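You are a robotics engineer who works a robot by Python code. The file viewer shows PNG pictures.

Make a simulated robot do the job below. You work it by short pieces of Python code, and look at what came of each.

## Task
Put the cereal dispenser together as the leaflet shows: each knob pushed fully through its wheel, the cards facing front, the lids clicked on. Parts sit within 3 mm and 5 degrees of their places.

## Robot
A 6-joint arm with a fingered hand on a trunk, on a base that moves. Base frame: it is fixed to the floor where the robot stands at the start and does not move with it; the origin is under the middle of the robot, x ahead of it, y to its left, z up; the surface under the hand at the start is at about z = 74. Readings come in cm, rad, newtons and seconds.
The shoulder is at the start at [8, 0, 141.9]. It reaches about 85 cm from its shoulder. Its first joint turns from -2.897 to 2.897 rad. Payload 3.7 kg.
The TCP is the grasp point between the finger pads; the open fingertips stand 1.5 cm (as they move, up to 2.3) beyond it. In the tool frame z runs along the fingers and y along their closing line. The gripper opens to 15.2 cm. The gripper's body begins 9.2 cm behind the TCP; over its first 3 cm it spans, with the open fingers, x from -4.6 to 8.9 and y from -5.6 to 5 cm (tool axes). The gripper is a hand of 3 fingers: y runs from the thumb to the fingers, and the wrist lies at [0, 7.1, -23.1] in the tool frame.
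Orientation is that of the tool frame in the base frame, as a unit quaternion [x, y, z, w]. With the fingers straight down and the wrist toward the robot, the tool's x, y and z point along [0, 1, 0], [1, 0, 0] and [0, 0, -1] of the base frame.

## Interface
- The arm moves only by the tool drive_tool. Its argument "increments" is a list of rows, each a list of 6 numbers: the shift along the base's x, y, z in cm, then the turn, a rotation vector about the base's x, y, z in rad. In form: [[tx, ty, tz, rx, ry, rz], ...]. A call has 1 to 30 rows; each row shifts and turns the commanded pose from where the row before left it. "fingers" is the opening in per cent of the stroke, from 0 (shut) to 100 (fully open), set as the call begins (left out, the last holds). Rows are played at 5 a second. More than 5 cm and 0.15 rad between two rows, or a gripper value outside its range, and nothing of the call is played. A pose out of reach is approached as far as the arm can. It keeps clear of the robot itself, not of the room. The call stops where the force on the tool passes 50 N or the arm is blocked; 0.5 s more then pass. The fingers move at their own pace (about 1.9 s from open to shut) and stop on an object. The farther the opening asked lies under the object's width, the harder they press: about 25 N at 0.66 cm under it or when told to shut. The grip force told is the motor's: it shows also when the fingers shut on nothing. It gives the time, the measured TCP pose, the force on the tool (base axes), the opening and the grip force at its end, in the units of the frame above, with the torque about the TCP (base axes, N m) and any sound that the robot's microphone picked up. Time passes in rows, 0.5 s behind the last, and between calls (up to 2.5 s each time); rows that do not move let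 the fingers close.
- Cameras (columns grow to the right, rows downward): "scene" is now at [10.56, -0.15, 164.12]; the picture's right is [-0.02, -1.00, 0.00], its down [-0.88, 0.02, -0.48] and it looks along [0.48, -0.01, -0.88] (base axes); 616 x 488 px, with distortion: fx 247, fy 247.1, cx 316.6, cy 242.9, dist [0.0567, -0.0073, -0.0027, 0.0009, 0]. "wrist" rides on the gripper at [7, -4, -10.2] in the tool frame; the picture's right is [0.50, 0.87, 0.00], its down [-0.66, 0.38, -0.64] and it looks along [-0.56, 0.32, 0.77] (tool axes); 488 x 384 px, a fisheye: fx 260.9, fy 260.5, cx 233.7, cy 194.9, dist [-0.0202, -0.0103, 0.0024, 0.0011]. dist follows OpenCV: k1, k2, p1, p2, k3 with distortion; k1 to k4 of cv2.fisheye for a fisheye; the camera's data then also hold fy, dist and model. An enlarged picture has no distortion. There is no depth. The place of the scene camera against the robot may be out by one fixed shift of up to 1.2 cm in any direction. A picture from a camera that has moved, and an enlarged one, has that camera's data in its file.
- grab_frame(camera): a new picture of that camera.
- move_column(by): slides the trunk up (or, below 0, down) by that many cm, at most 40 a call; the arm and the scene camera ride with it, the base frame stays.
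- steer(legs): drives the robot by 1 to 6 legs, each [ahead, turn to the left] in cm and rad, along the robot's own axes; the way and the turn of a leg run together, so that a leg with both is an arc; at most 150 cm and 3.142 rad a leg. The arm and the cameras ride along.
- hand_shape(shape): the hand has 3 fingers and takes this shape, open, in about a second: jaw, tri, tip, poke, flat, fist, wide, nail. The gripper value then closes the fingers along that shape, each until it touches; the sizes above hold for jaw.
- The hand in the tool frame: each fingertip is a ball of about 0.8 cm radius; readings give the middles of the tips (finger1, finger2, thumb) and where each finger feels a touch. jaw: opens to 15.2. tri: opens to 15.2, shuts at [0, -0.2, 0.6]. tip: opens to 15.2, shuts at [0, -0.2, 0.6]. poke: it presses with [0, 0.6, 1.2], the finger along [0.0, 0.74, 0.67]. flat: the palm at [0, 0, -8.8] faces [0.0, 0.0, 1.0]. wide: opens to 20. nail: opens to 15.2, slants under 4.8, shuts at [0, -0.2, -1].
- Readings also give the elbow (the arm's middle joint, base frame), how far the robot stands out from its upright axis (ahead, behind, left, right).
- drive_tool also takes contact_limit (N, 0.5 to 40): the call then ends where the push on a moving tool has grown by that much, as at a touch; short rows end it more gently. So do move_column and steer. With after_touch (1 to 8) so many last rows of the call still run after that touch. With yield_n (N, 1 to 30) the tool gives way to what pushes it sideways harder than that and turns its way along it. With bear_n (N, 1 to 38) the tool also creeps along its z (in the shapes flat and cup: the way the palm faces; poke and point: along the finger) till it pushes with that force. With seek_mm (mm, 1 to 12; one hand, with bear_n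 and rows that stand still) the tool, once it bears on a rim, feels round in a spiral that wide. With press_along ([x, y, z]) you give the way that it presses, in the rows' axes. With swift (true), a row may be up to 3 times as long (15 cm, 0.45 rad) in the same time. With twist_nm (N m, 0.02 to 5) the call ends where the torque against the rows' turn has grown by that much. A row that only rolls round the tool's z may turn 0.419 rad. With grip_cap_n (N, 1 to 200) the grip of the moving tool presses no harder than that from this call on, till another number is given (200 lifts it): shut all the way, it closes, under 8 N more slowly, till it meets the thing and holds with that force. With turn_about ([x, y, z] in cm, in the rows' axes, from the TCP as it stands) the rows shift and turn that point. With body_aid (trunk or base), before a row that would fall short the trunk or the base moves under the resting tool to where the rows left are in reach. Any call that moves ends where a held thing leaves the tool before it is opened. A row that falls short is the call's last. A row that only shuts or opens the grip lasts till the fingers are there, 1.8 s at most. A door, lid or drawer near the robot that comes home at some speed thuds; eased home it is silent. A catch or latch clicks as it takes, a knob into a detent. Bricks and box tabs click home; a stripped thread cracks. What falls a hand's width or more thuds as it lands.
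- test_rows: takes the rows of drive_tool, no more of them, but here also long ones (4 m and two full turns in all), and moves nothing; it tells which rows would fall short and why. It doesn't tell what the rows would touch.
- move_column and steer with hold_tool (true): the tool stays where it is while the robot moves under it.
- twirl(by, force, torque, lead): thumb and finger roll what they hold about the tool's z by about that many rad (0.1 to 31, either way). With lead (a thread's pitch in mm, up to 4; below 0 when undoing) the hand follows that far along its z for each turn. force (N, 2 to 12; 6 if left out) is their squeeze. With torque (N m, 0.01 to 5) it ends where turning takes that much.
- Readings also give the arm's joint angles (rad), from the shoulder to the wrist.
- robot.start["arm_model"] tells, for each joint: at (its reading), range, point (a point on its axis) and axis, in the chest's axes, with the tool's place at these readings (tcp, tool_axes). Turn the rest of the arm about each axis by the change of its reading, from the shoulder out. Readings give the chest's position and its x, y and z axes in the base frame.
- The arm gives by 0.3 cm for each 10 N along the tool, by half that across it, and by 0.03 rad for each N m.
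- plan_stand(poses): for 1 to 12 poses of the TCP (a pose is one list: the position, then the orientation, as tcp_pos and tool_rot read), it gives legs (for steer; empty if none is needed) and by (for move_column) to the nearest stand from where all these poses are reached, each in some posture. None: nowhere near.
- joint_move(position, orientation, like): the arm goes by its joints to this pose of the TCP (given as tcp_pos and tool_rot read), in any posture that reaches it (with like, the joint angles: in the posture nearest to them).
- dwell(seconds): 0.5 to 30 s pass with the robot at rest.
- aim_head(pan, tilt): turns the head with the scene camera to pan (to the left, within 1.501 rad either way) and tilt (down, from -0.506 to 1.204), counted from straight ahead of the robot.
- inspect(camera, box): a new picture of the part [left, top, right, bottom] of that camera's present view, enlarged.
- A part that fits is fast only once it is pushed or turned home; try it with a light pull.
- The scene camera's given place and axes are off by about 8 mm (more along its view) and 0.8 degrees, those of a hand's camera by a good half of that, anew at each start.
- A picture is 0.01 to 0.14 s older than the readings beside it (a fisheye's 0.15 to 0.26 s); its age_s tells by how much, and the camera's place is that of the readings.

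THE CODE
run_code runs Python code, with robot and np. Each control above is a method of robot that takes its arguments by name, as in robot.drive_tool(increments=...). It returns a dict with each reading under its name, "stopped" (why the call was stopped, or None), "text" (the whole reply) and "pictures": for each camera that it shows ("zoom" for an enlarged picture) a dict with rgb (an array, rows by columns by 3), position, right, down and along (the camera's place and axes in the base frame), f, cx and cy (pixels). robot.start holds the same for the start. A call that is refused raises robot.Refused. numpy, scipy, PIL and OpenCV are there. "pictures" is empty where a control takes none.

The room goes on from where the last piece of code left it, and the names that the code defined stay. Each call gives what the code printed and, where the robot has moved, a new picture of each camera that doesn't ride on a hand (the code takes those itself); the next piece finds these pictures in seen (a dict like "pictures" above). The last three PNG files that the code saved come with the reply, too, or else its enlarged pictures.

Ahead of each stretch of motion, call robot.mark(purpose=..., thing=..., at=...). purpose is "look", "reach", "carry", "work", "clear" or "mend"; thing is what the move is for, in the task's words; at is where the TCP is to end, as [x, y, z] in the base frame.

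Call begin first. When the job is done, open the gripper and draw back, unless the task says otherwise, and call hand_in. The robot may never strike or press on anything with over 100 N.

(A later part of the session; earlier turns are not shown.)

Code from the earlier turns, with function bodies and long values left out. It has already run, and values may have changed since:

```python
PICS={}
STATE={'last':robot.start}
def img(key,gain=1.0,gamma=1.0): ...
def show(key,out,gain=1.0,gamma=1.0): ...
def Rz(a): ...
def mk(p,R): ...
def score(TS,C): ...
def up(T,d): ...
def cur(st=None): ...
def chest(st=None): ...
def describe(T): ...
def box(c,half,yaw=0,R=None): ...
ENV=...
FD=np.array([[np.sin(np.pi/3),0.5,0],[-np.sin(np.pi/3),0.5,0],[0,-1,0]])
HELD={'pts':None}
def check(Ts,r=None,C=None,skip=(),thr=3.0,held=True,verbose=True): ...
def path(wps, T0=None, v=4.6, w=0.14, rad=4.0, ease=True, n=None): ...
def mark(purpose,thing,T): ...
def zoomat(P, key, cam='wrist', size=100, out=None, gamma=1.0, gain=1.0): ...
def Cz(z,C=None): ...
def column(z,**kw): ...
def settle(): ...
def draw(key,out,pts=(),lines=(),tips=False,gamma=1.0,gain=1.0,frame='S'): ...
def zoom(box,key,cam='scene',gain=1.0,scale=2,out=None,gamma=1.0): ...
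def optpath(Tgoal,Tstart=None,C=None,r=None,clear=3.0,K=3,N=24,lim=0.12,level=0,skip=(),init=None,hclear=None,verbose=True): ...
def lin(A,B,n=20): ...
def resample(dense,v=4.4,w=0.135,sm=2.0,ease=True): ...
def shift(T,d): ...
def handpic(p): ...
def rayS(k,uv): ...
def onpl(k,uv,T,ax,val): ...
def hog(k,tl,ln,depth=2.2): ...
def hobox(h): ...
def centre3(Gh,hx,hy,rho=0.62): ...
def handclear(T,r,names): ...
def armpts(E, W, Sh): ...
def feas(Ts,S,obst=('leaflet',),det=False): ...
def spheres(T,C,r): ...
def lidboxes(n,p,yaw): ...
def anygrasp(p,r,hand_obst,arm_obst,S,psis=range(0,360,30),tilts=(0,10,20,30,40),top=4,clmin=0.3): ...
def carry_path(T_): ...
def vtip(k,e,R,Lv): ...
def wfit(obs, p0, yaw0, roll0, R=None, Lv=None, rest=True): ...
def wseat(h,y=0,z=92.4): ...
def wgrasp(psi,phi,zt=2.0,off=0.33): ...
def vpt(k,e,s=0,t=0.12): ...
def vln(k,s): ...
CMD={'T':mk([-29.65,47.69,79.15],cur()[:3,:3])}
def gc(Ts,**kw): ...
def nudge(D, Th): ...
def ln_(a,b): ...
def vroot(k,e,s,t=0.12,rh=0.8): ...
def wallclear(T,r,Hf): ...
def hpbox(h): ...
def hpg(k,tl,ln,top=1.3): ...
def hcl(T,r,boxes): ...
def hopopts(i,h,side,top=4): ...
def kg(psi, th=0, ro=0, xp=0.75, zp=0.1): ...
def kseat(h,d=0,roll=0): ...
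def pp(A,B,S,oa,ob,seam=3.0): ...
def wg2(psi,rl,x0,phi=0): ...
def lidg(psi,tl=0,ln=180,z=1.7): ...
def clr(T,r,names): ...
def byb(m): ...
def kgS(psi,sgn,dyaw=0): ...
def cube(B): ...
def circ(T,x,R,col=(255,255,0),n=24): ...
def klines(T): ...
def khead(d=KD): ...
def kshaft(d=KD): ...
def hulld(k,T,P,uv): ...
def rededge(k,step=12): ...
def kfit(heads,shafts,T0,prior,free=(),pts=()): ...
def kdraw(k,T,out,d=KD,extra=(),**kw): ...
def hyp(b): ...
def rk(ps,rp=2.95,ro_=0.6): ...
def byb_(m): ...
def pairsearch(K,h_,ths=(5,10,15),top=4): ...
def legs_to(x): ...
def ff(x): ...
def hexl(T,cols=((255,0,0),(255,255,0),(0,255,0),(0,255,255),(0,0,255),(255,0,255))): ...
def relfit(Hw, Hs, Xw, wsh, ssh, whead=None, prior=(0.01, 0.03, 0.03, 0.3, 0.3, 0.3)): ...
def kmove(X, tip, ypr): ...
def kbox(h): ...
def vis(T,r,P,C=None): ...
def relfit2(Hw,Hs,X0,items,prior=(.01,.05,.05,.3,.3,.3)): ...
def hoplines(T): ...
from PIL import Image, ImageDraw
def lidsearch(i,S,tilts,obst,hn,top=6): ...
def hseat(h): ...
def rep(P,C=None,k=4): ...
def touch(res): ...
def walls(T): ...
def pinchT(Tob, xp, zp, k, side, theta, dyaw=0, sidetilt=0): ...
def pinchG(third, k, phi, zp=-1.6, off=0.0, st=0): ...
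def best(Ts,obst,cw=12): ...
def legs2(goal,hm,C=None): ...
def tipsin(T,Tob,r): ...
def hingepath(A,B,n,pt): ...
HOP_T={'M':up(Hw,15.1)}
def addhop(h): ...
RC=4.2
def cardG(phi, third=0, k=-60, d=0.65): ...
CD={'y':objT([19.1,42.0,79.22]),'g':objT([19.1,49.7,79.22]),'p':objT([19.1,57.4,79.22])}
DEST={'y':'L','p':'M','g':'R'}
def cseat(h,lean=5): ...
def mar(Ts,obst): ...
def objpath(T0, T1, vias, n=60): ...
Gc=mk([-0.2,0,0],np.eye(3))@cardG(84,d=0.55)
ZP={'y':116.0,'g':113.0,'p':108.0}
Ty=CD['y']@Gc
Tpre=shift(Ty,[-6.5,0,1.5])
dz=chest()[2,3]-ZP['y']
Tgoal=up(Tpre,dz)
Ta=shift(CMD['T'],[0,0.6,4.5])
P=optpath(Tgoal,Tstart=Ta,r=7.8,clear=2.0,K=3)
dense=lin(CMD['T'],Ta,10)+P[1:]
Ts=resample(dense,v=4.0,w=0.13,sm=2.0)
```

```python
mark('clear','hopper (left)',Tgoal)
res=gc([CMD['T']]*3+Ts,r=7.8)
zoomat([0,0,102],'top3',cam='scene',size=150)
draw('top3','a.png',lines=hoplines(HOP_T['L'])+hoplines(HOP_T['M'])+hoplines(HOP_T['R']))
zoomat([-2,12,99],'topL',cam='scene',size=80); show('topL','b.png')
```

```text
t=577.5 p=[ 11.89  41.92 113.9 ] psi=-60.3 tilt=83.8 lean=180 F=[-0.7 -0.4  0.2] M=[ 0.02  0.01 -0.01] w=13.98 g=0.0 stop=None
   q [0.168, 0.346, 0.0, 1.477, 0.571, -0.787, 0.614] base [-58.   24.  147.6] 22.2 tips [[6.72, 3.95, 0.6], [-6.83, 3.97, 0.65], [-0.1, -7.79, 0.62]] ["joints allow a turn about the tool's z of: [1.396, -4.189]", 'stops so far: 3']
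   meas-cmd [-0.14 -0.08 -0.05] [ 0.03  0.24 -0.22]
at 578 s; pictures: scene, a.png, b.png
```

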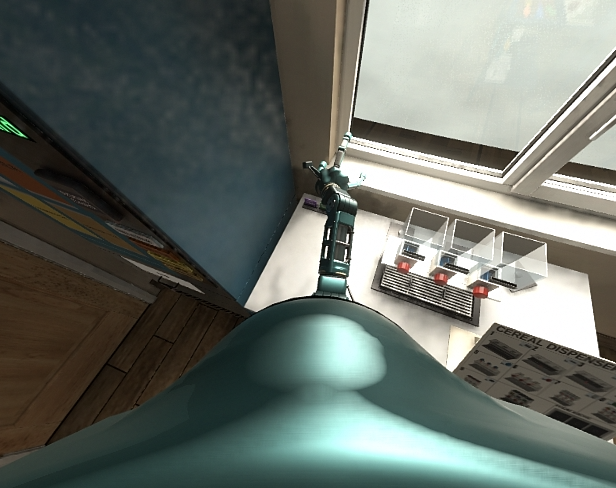

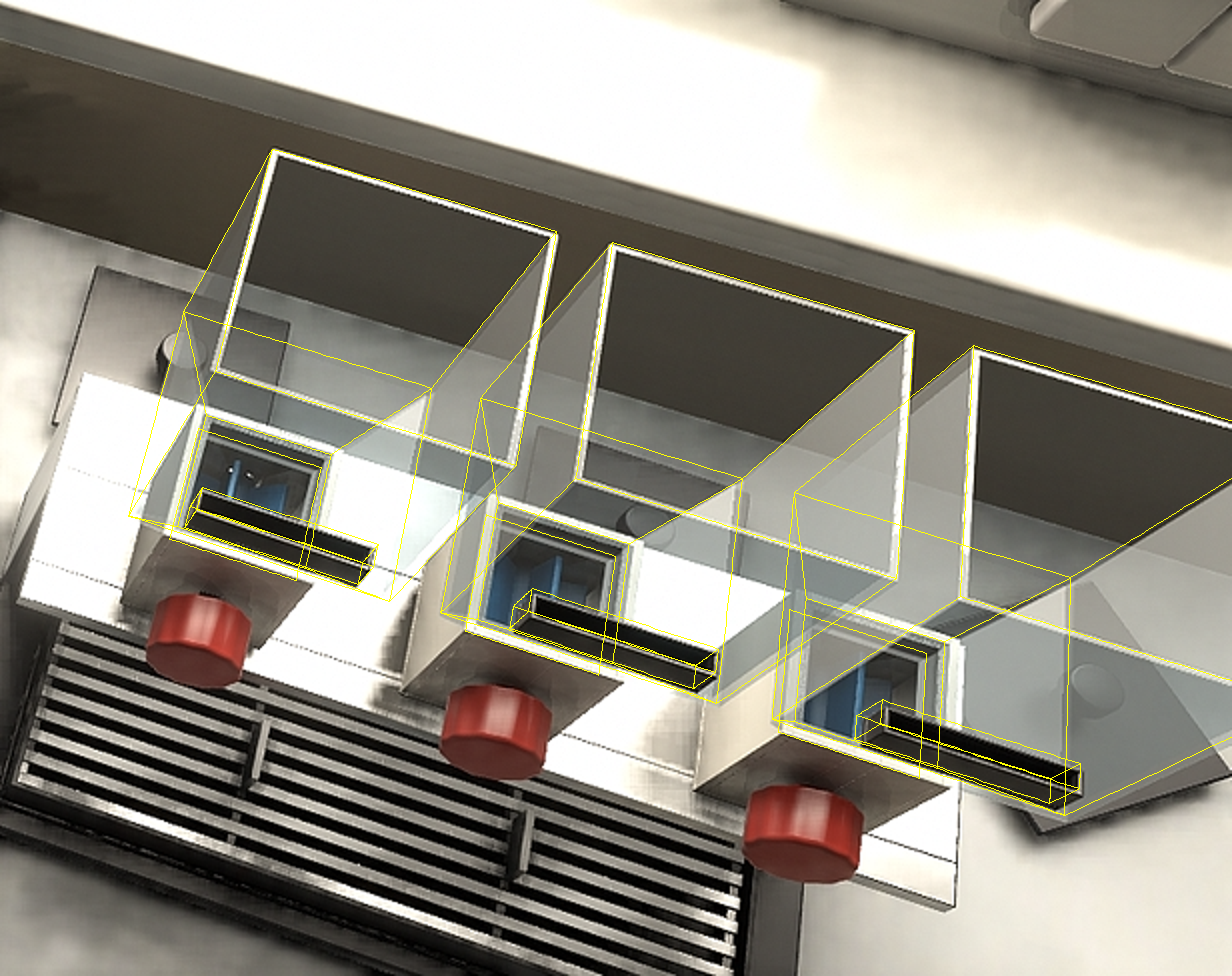

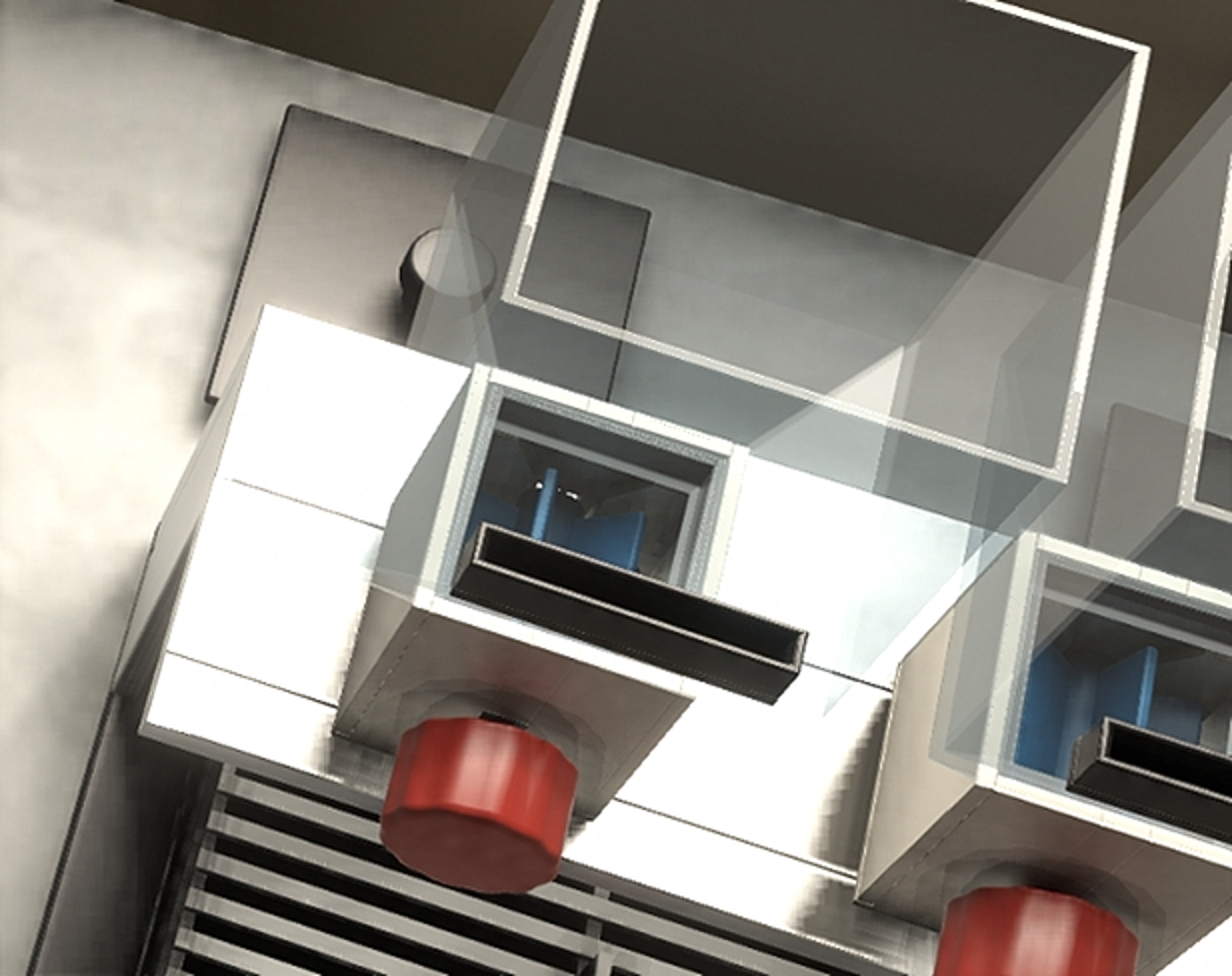

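```python
zoom([470,310,616,440],'leaf8'); show('leaf8','a.png',gamma=0.6,gain=1.2)
for n,uv in [('p fl',(170,331)),('p fr',(428,402)),('p bl',(174,320)),('g fl',(503,429)),('g fr',(767,505)),('y fl',(843,531)),('y fr',(1113,608)),('y bl',(848,517))]:
    print(n,onpl('cds',uv,np.eye(4),2,79.22))
print(check([up(CMD['T'],-d) for d in np.linspace(0,dz,12)],r=7.8,C=[Cz(chest()[2,3]-d) for d in np.linspace(0,dz,12)]))
print([k for k in PICS if 'leaf' in k.lower() or 'lf' in k.lower()])
```

```text
p fl [18.67 60.22 79.22]
p fr [18.82 54.29 79.22]
p bl [18.98 60.25 79.22]
g fl [18.71 52.53 79.22]
g fr [18.77 46.57 79.22]
y fl [18.69 44.84 79.22]
y fr [18.78 38.9  79.22]
y bl [19.08 44.86 79.22]
n=12 min margin 0.69 at 3 q=[ 0.17   0.345  0.     1.479  0.576 -0.789  0.609] maxjump 0.00 end q=[ 0.17   0.345  0.     1.479  0.576 -0.789  0.609] clear: {}
(np.float64(0.689400849143089), np.float64(1.5543122344752192e-15), {})
['Eleaf', 'leaf2', 'leaf8']
at 578 s; pictures: a.png
```

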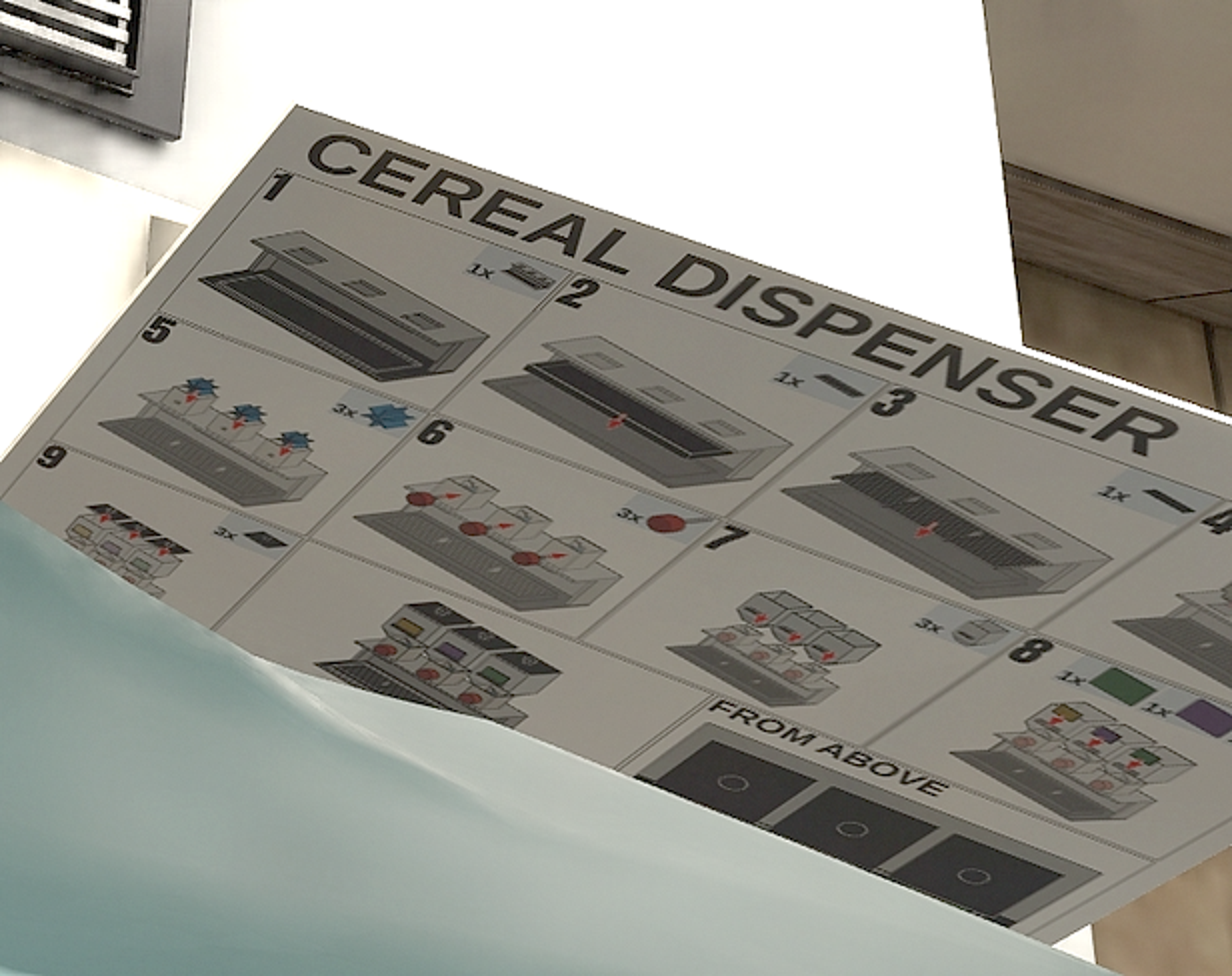

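```python
for c,b in zip('ygp',(41.9,49.58,57.27)): CD[c]=mk([18.95,b,79.22],Rz(np.radians(0.6)))
mark('reach','yellow card (CORN FLAKES)',CD['y']@Gc)
z0=chest()[2,3]
res=column(ZP['y']); CMD['T']=up(CMD['T'],chest()[2,3]-z0)
def cardlines(T,w=3.0,t=0.17,h=4.8): return cube(box((T@[0,0,-h/2,1])[:3],[t,w,h/2],R=T[:3,:3]))
zoomat(CD['y'][:3,3]+[0,2,-1.5],'cy1',cam='wrist',size=200)
draw('cy1','a.png',lines=cardlines(CD['y'])+cardlines(CD['g']),tips=True); show('cy1','b.png',gamma=0.8)
print(describe(cur()),describe(handpic(PICS['cy1'])))
```

```text
t=581.6 p=[12.01 41.95 82.34] psi=-60.3 tilt=83.8 lean=180 F=[-0.   0.8  0.3] M=[ 0.02 -0.01 -0.03] w=13.98 g=0.1 stop=None
   q [0.168, 0.347, 0.0, 1.477, 0.571, -0.787, 0.616] base [-58.1  24.1 116.1] 22.2 tips [[6.72, 3.95, 0.6], [-6.83, 3.97, 0.65], [-0.1, -7.79, 0.62]] ['stops so far: 3']
p=[12.01 41.95 82.34] psi=-60.3 tilt=83.8 lean=180 p=[11.89 41.95 82.29] psi=-60.3 tilt=83.8 lean=180
at 582 s; pictures: scene, a.png, b.png
```

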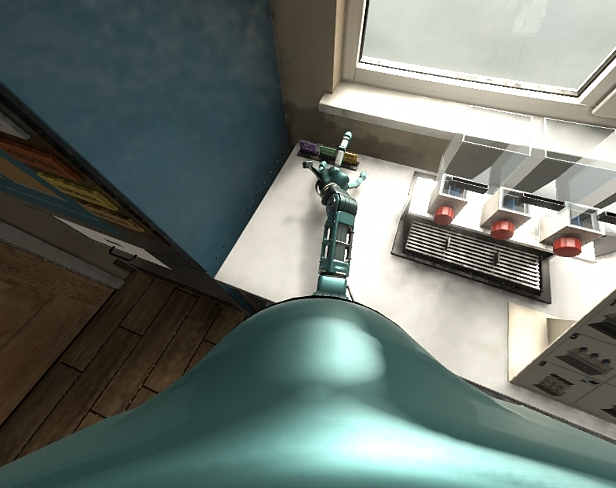

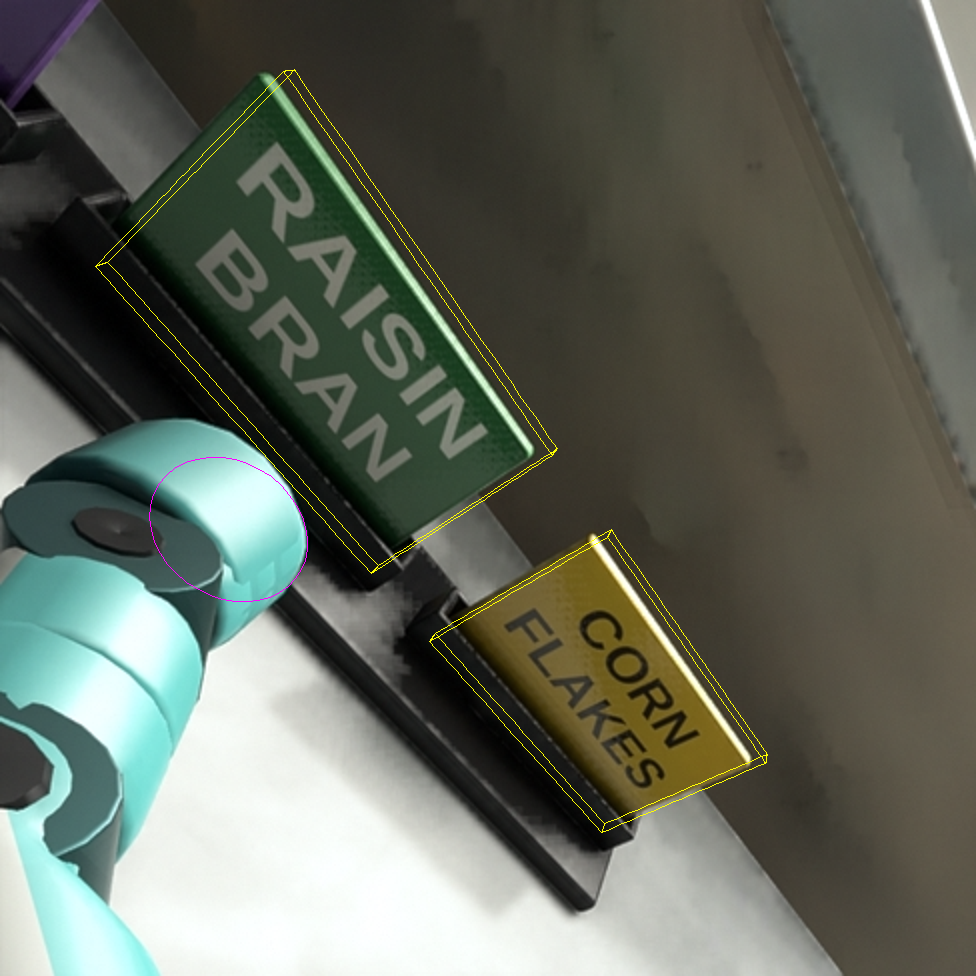

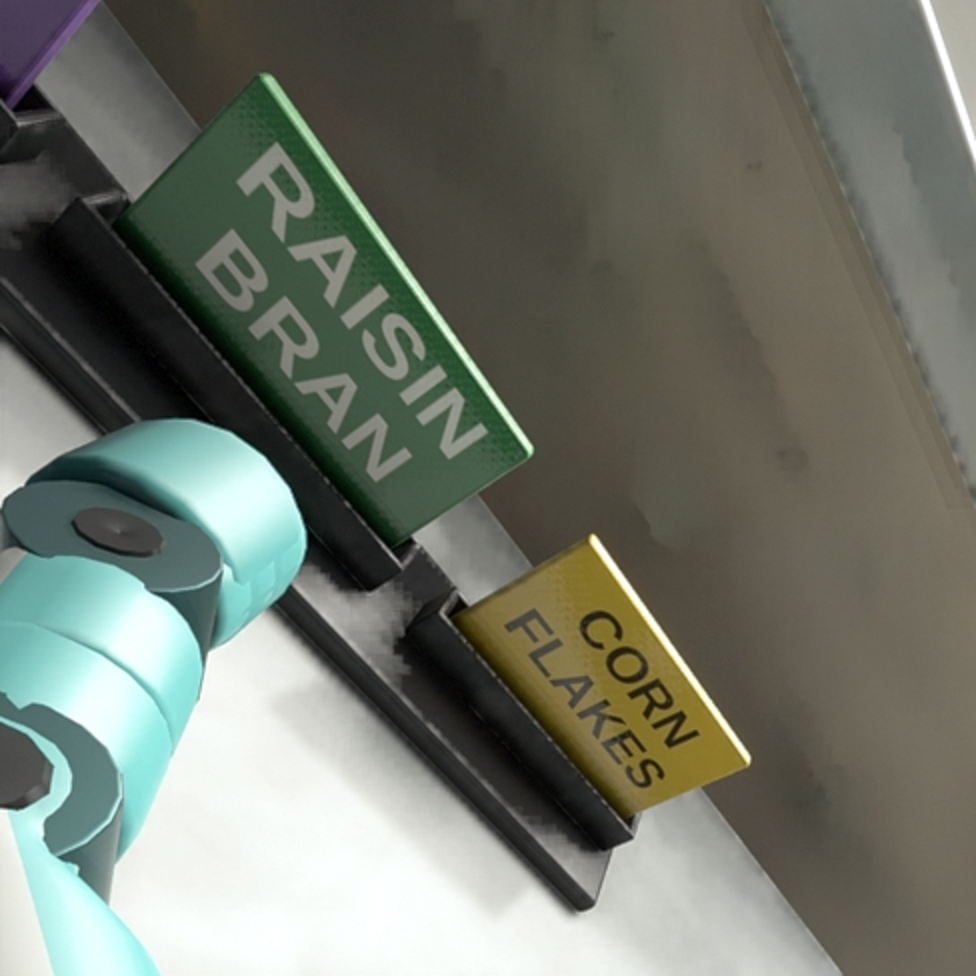

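```python
zoomat(CD['y'][:3,3]+[0,0.8,-1.7],'cy2',cam='wrist',size=110); show('cy2','a.png',gamma=0.7)
zoomat([19,49.6,77.5],'cds2',cam='scene',size=70); show('cds2','b.png',gamma=0.7)
zoomat(CD['g'][:3,3]+[0,0,-1.7],'cg2',cam='wrist',size=140); show('cg2','c.png',gamma=0.7)
```

```text
at 582 s; pictures: a.png, b.png, c.png
```

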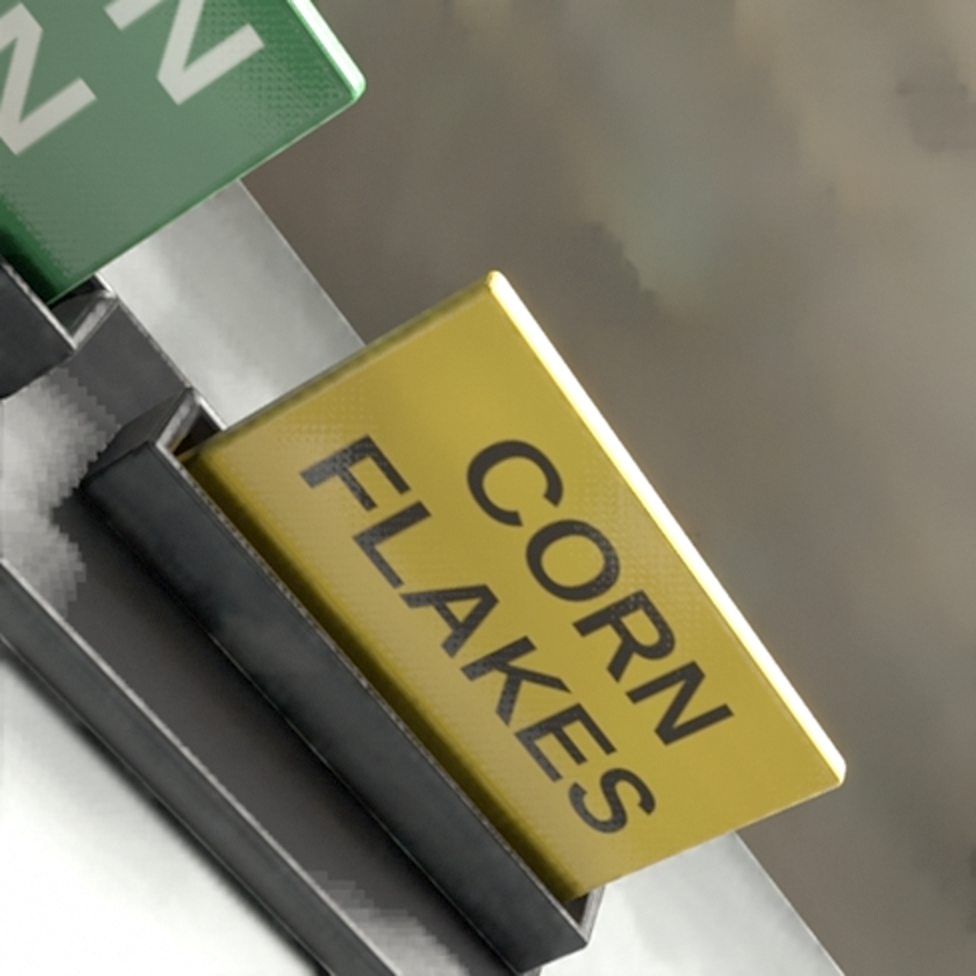

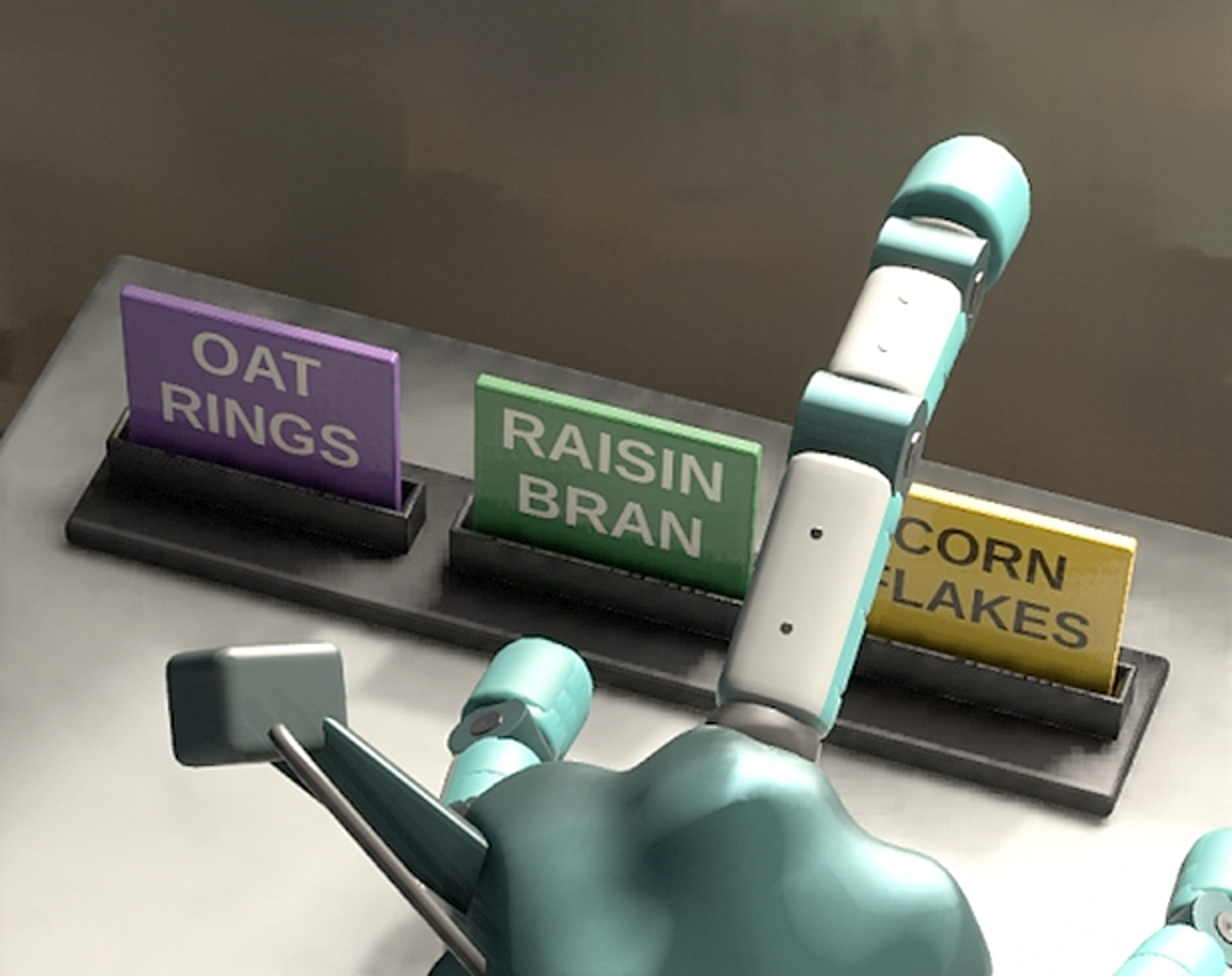

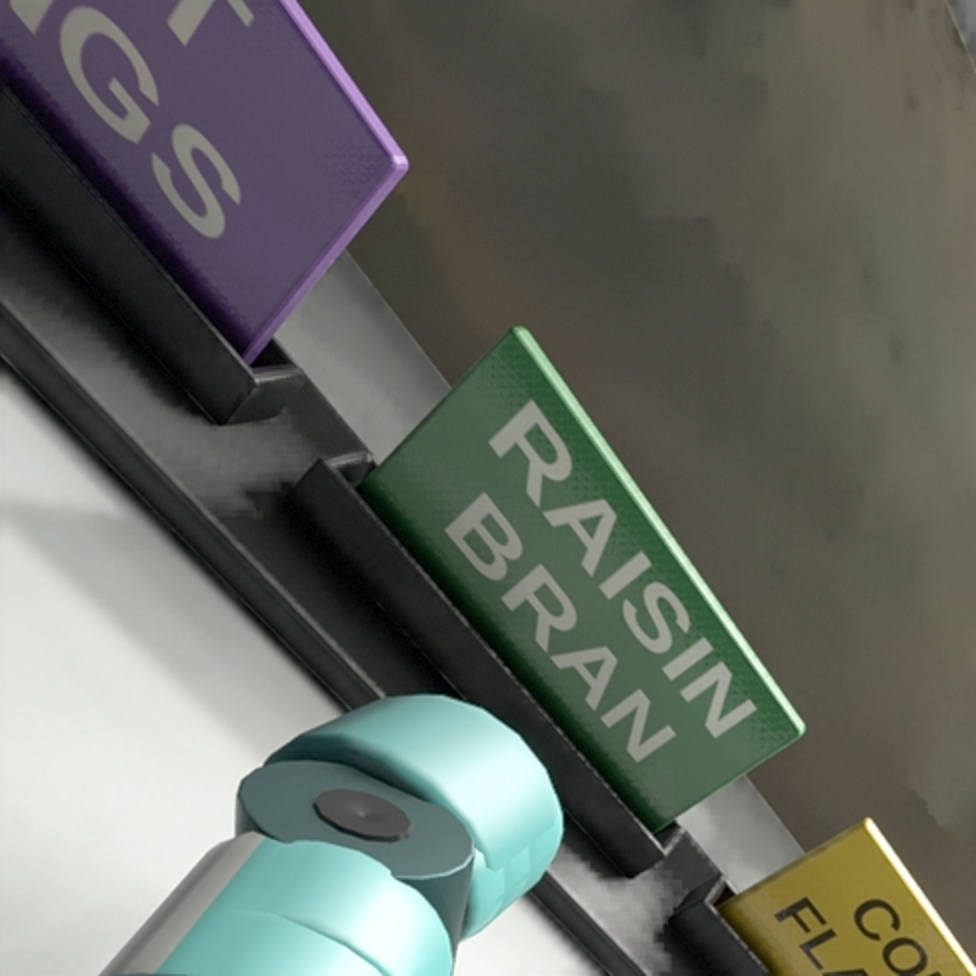

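```python
def tri_(obs):
    A=np.zeros((3,3));b=np.zeros(3);Rs=[]
    for k,uv in obs:
        t,d=rayS(k,uv); d=d/np.linalg.norm(d); Pm=np.eye(3)-np.outer(d,d); A+=Pm;b+=Pm@t;Rs.append((t,Pm))
    X=np.linalg.solve(A,b); return X.round(2),[round(float(np.linalg.norm(Pm@(X-t))),2) for t,Pm in Rs]
pts={'pl':[('cds',(171,325)),('cds2',(123,290))],'pr':[('cds',(429,396)),('cds2',(398,354)),('cg2',(403,164))],
'gl':[('cds',(505,423)),('cds2',(478,379)),('cg2',(517,328))],'gr':[('cds',(769,498)),('cds2',(760,448)),('cg2',(804,735))],
'yl':[('cds',(845,524)),('cy2',(493,273))],'yr':[('cds',(1115,601)),('cds2',(1135,543)),('cy2',(844,776))]}
for n,o in pts.items(): print(n,tri_(o),[onpl(k,uv,np.eye(4),0,18.95) for k,uv in o])
# fingertips seen by scene camera
Tc=cur(); draw('cds2','b.png',pts=[(Tc@[*t,1])[:3] for t in STATE['last']['fingertips']],lines=cardlines(CD['y'])+cardlines(CD['g'])+cardlines(CD['p']),gamma=0.7)
```

```text
pl (array([18.81, 60.24, 79.26]), [0.01, 0.01]) [array([18.95, 60.32, 79.06]), array([18.95, 60.3 , 79.14])]
pr (array([19.45, 54.57, 78.68]), [0.09, 0.13, 0.12]) [array([18.95, 54.32, 79.26]), array([18.95, 54.3 , 79.29]), array([18.95, 54.52, 78.85])]
gl (array([19.33, 52.76, 78.69]), [0.09, 0.11, 0.09]) [array([18.95, 52.57, 79.11]), array([18.95, 52.59, 79.18]), array([18.95, 52.76, 78.83])]
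gr (array([19.39, 46.72, 78.7 ]), [0.04, 0.13, 0.09]) [array([18.95, 46.59, 79.24]), array([18.95, 46.64, 79.25]), array([18.95, 46.72, 78.82])]
yl (array([19.25, 44.96, 78.72]), [0.01, 0.01]) [array([18.95, 44.88, 79.12]), array([18.95, 45.03, 78.87])]
yr (array([19.24, 38.95, 78.83]), [0.01, 0.14, 0.15]) [array([18.95, 38.91, 79.24]), array([18.95, 38.95, 79.27]), array([18.95, 39.01, 78.83])]
at 582 s; pictures: b.png
```

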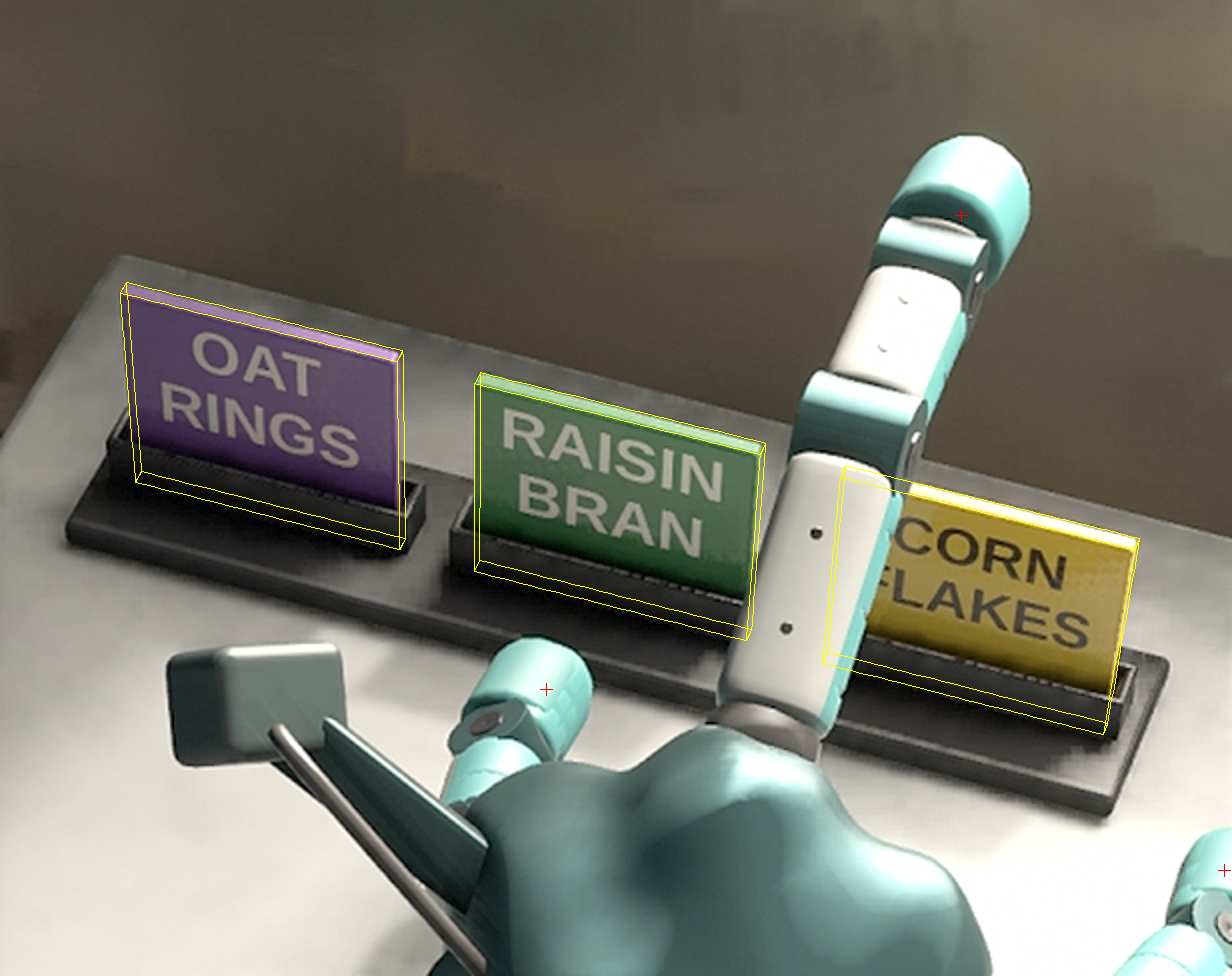

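```python
for c,b in zip('ygp',(41.96,49.74,57.52)): CD[c]=mk([19.3,b,78.75],np.eye(3))
ENV['cards']=box([19.5,49.75,75.0],[2.1,11.75,0.9])
for c in 'ygp': ENV['c'+c]=box(CD[c][:3,3]-[0,0,2.1],[0.17,3.0,2.1])
Ty=CD['y']@Gc
D=shift(Ty,[-2.0,0,0])
print(clr(Ty,4.5,list(ENV)),tipsin(Ty,CD['y'],4.5))
Tc=nudge(D,handpic(PICS['cy2']))
Ts=path([Tc],T0=CMD['T'],n=6)
check(Ts,r=6)
res=gc(Ts,r=4.5,hold=2)
zoomat(CD['y'][:3,3]+[0,0.8,-1.0],'cy3',cam='wrist',size=170); show('cy3','a.png',gamma=0.7)
draw('cy3','b.png',lines=cardlines(CD['y'],h=4.2)+cardlines(CD['g'],h=4.2),tips=True,gamma=0.7)
print(describe(handpic(PICS['cy3'])),describe(D))
```

```text
{'cards': (0.89, 'fing2', 2), 'cy': (0.08, 'fing1', 0), 'cg': (0.07, 'fing2', 0)} [array([0.49, 0.  , 6.01]), array([-0.22, -3.9 , -0.7 ]), array([-0.22,  3.9 , -0.7 ])]
n=6 min margin 0.56 at 5 q=[ 0.196  0.501  0.     1.146  0.732 -0.663  0.405] maxjump 0.08 end q=[ 0.196  0.501  0.     1.146  0.732 -0.663  0.405] clear: {'cards': (0.71, 'fing2', 5), 'table': (2.27, 'fing2', 5), 'cy': (2.1, 'fing1', 5), 'cg': (1.21, 'fing2', 5)}
t=583.4 p=[16.7  41.95 80.34] psi=-59.9 tilt=84.5 lean=-180 F=[-0.   0.7 -0.3] M=[-0.    0.01  0.01] w=7.28 g=0.2 stop=None
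   q [0.194, 0.499, 0.0, 1.143, 0.742, -0.654, 0.398] base [-58.1  24.1 116.1] 22.2 tips [[3.58, 2.12, 0.47], [-3.63, 2.12, 0.51], [-0.08, -4.65, 0.58]] ['mean force: [-0.11, 0.28, 0.06]', "joints allow a turn about the tool's z of: [1.396, -2.793]", 'stops so far: 3']
   meas-cmd [-0.16 -0.06 -0.11] [ 0.24 -0.3   0.04]
p=[16.74 42.   80.41] psi=-60.0 tilt=84.4 lean=-180 p=[16.72 41.96 80.35] psi=-60.0 tilt=84.0 lean=180
at 583 s; pictures: scene, a.png, b.png
```

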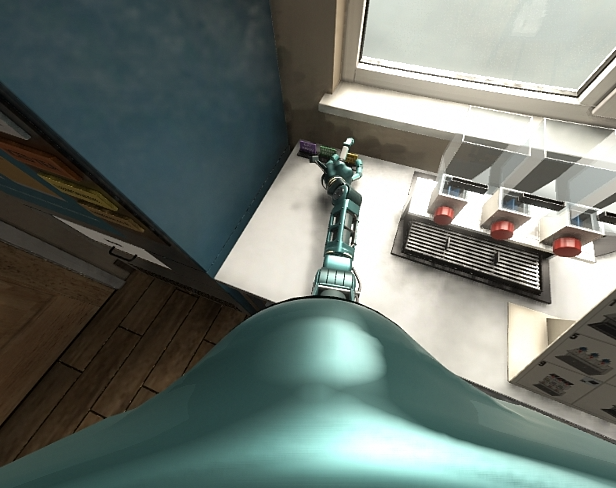

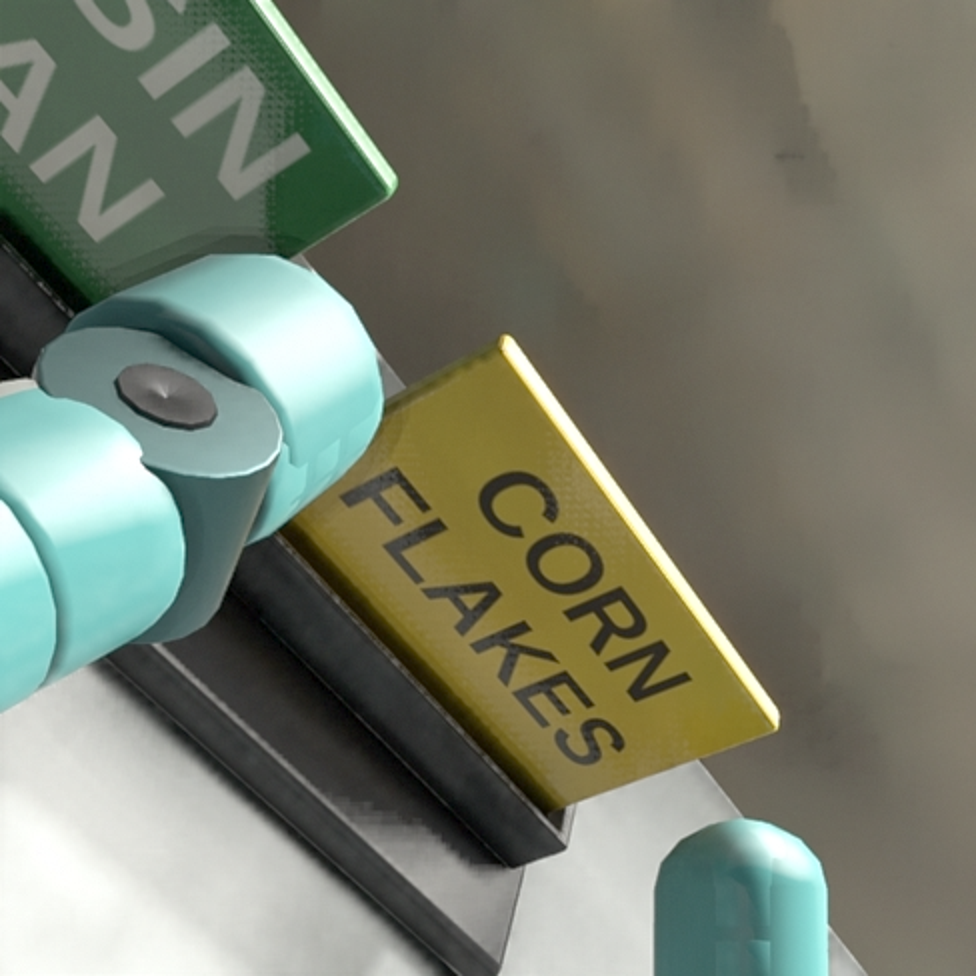

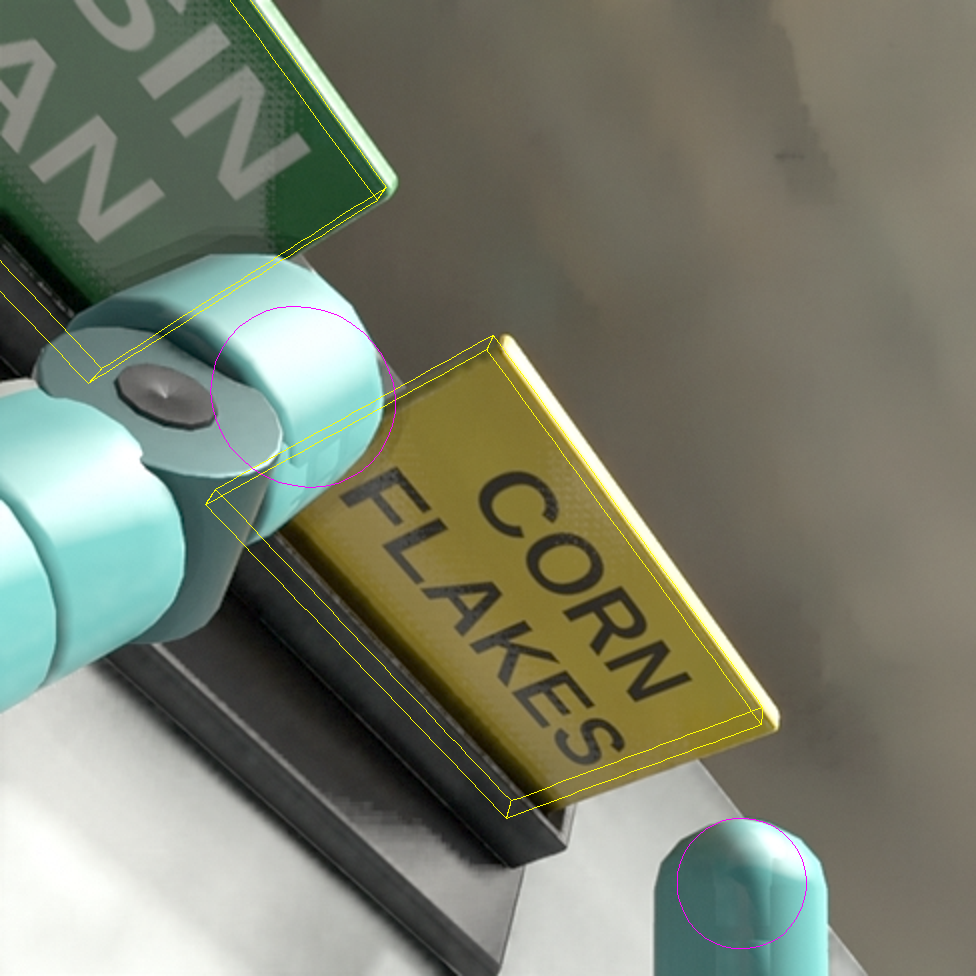

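```python
pts={'gr':[('cg2',(805,735)),('cy3',(396,189))],'yl':[('cy2',(493,273)),('cy3',(505,337))],'yr':[('cy2',(844,776)),('cy3',(778,722))]}
for n,o in pts.items(): print(n,tri_(o),[onpl(k,uv,np.eye(4),0,19.2) for k,uv in o])
# letter corners as extra features
for n,o in {'N tip':[('cy2',(735,716)),('cy3',(692,677))],'F top':[('cy2',(372,435)),('cy3',(398,466))],'F bot':[('cy2',(299,474)),('cy3',(339,498))]}.items(): print(n,tri_(o))
g=robot.grab_frame(camera='wrist'); print([k for k in g.keys()], g.get('fingertips'))
Th=handpic(PICS['cy3']); print([(Th@[*t,1])[:3].round(2) for t in STATE['last']['fingertips']])
zoomat([18,42,78.5],'cds3',cam='scene',size=50); draw('cds3','a.png',pts=[(Th@[*t,1])[:3] for t in STATE['last']['fingertips']],lines=cardlines(CD['y'],h=4.2)+cardlines(CD['g'],h=4.2),gamma=0.8)
```

```text
gr (array([20.31, 46.54, 78.31]), [0.11, 0.11]) [array([19.2 , 46.68, 78.71]), array([19.2 , 46.72, 78.95])]
yl (array([18.89, 45.05, 79.01]), [0.1, 0.1]) [array([19.2 , 44.98, 78.75]), array([19.2 , 44.97, 78.98])]
yr (array([18.88, 39.07, 78.97]), [0.1, 0.1]) [array([19.2 , 38.87, 78.71]), array([19.2 , 38.85, 78.93])]
N tip (array([18.99, 40.16, 78.31]), [0.1, 0.1])
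F top (array([19.59, 44.16, 76.59]), [0.08, 0.08])
F bot (array([19.48, 44.19, 75.73]), [0.08, 0.08])
['stopped', 'text', 'taken', 'pictures'] None
[array([17.62, 41.94, 84.5 ]), array([17.06, 38.36, 78.26]), array([17.07, 46.  , 77.99])]
at 583 s; pictures: a.png
```

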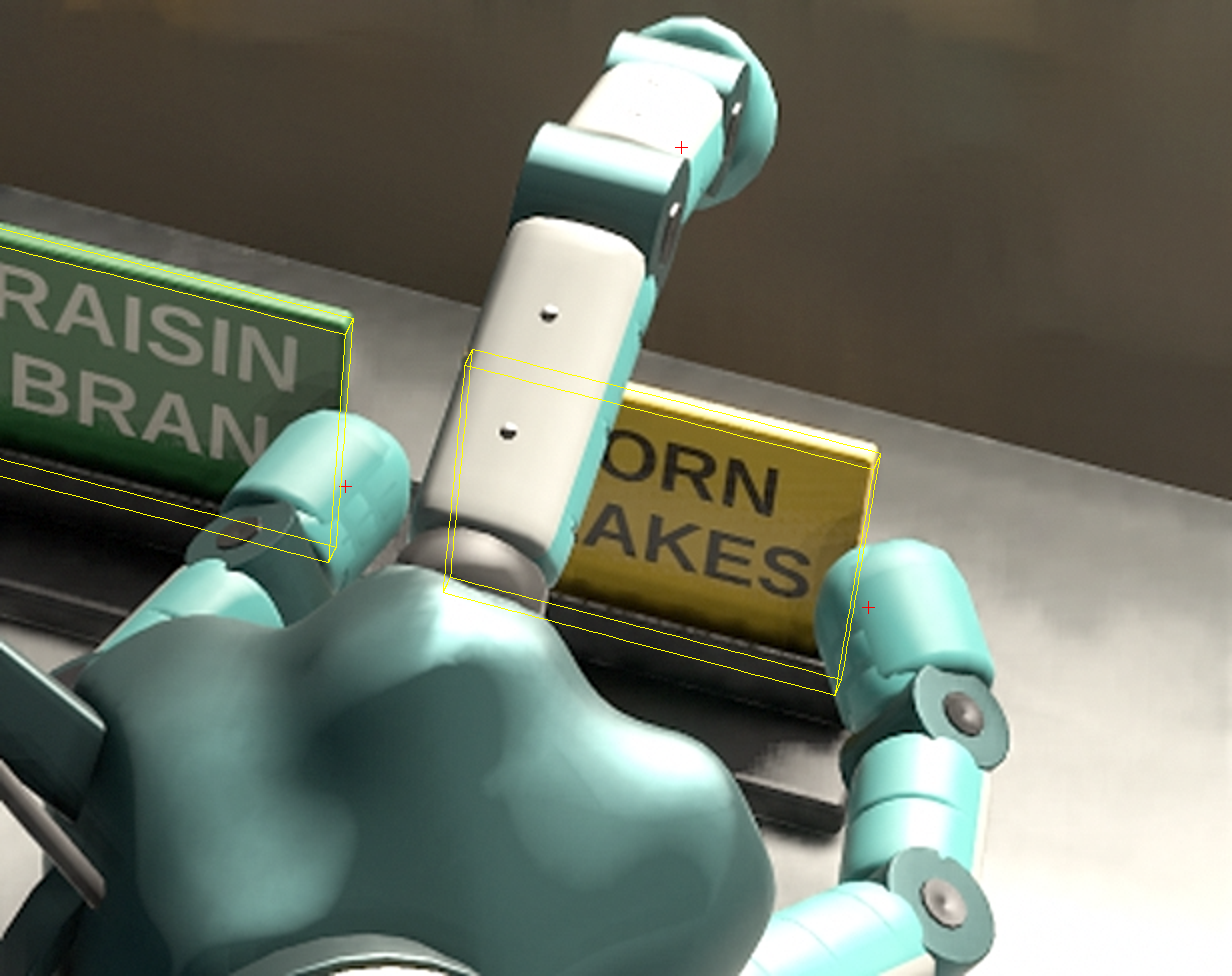

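```python
res=settle(); print(res['fingertips'],describe(cur()))
zoomat(CD['y'][:3,3]+[0,0.8,-1.0],'cy4',cam='wrist',size=170)
def edgepts(key,p0,p1,w=9,n=14,ch=None):
    # sub-pixel colour edge along the segment p0-p1 (in shown pixels); strongest outermost change, normal to the left of p0->p1 is 'outside'
    from scipy.ndimage import map_coordinates
    I=np.asarray(img(key,1.0,0.8)).astype(float); p0=np.array(p0,float);p1=np.array(p1,float); d=(p1-p0)/np.linalg.norm(p1-p0); nn=np.array([d[1],-d[0]])
    out=[]
    for f in np.linspace(0,1,n):
        s=np.arange(-w,w+.01,.25); c=p0+f*(p1-p0)
        prof=np.mean([[map_coordinates(I[...,k],((c+a*d)[None]+s[:,None]*nn)[:,::-1].T,order=1) for k in range(3)] for a in (-3,-1.5,0,1.5,3)],axis=0).T
        bg=prof[-10:].mean(0); dist=np.linalg.norm(prof-bg,axis=1)
        j=np.where(dist>max(12,0.25*dist.max()))[0]
        if not len(j): continue
        j=j.max(); pk=dist[max(0,j-14):j+1].max(); jj=np.where(dist[:j+8]>pk/2)[0].max()
        out.append(c+s[jj]*nn)
    return np.array(out)
E={'top':edgepts('cy4',(520,347),(770,700)),'left':edgepts('cy4',(415,388),(490,342)),'right':edgepts('cy4',(765,735),(590,798)),'gtop':edgepts('cy4',(285,15),(390,168)),'gright':edgepts('cy4',(385,200),(320,240))}
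I=img('cy4',1,0.7); Dd=ImageDraw.Draw(I)
for v in E.values():
    for u in v: Dd.ellipse([u[0]-1.5,u[1]-1.5,u[0]+1.5,u[1]+1.5],fill=(255,0,0))
I.save('a.png'); draw('cy4','b.png',tips=True,gamma=0.7)
```

```text
[[3.92, 2.18, 0.59], [-3.9, 2.18, 0.73], [0.02, -4.49, 0.58]] p=[16.68 41.96 80.32] psi=-59.9 tilt=84.5 lean=-180
at 584 s; pictures: scene, a.png, b.png
```

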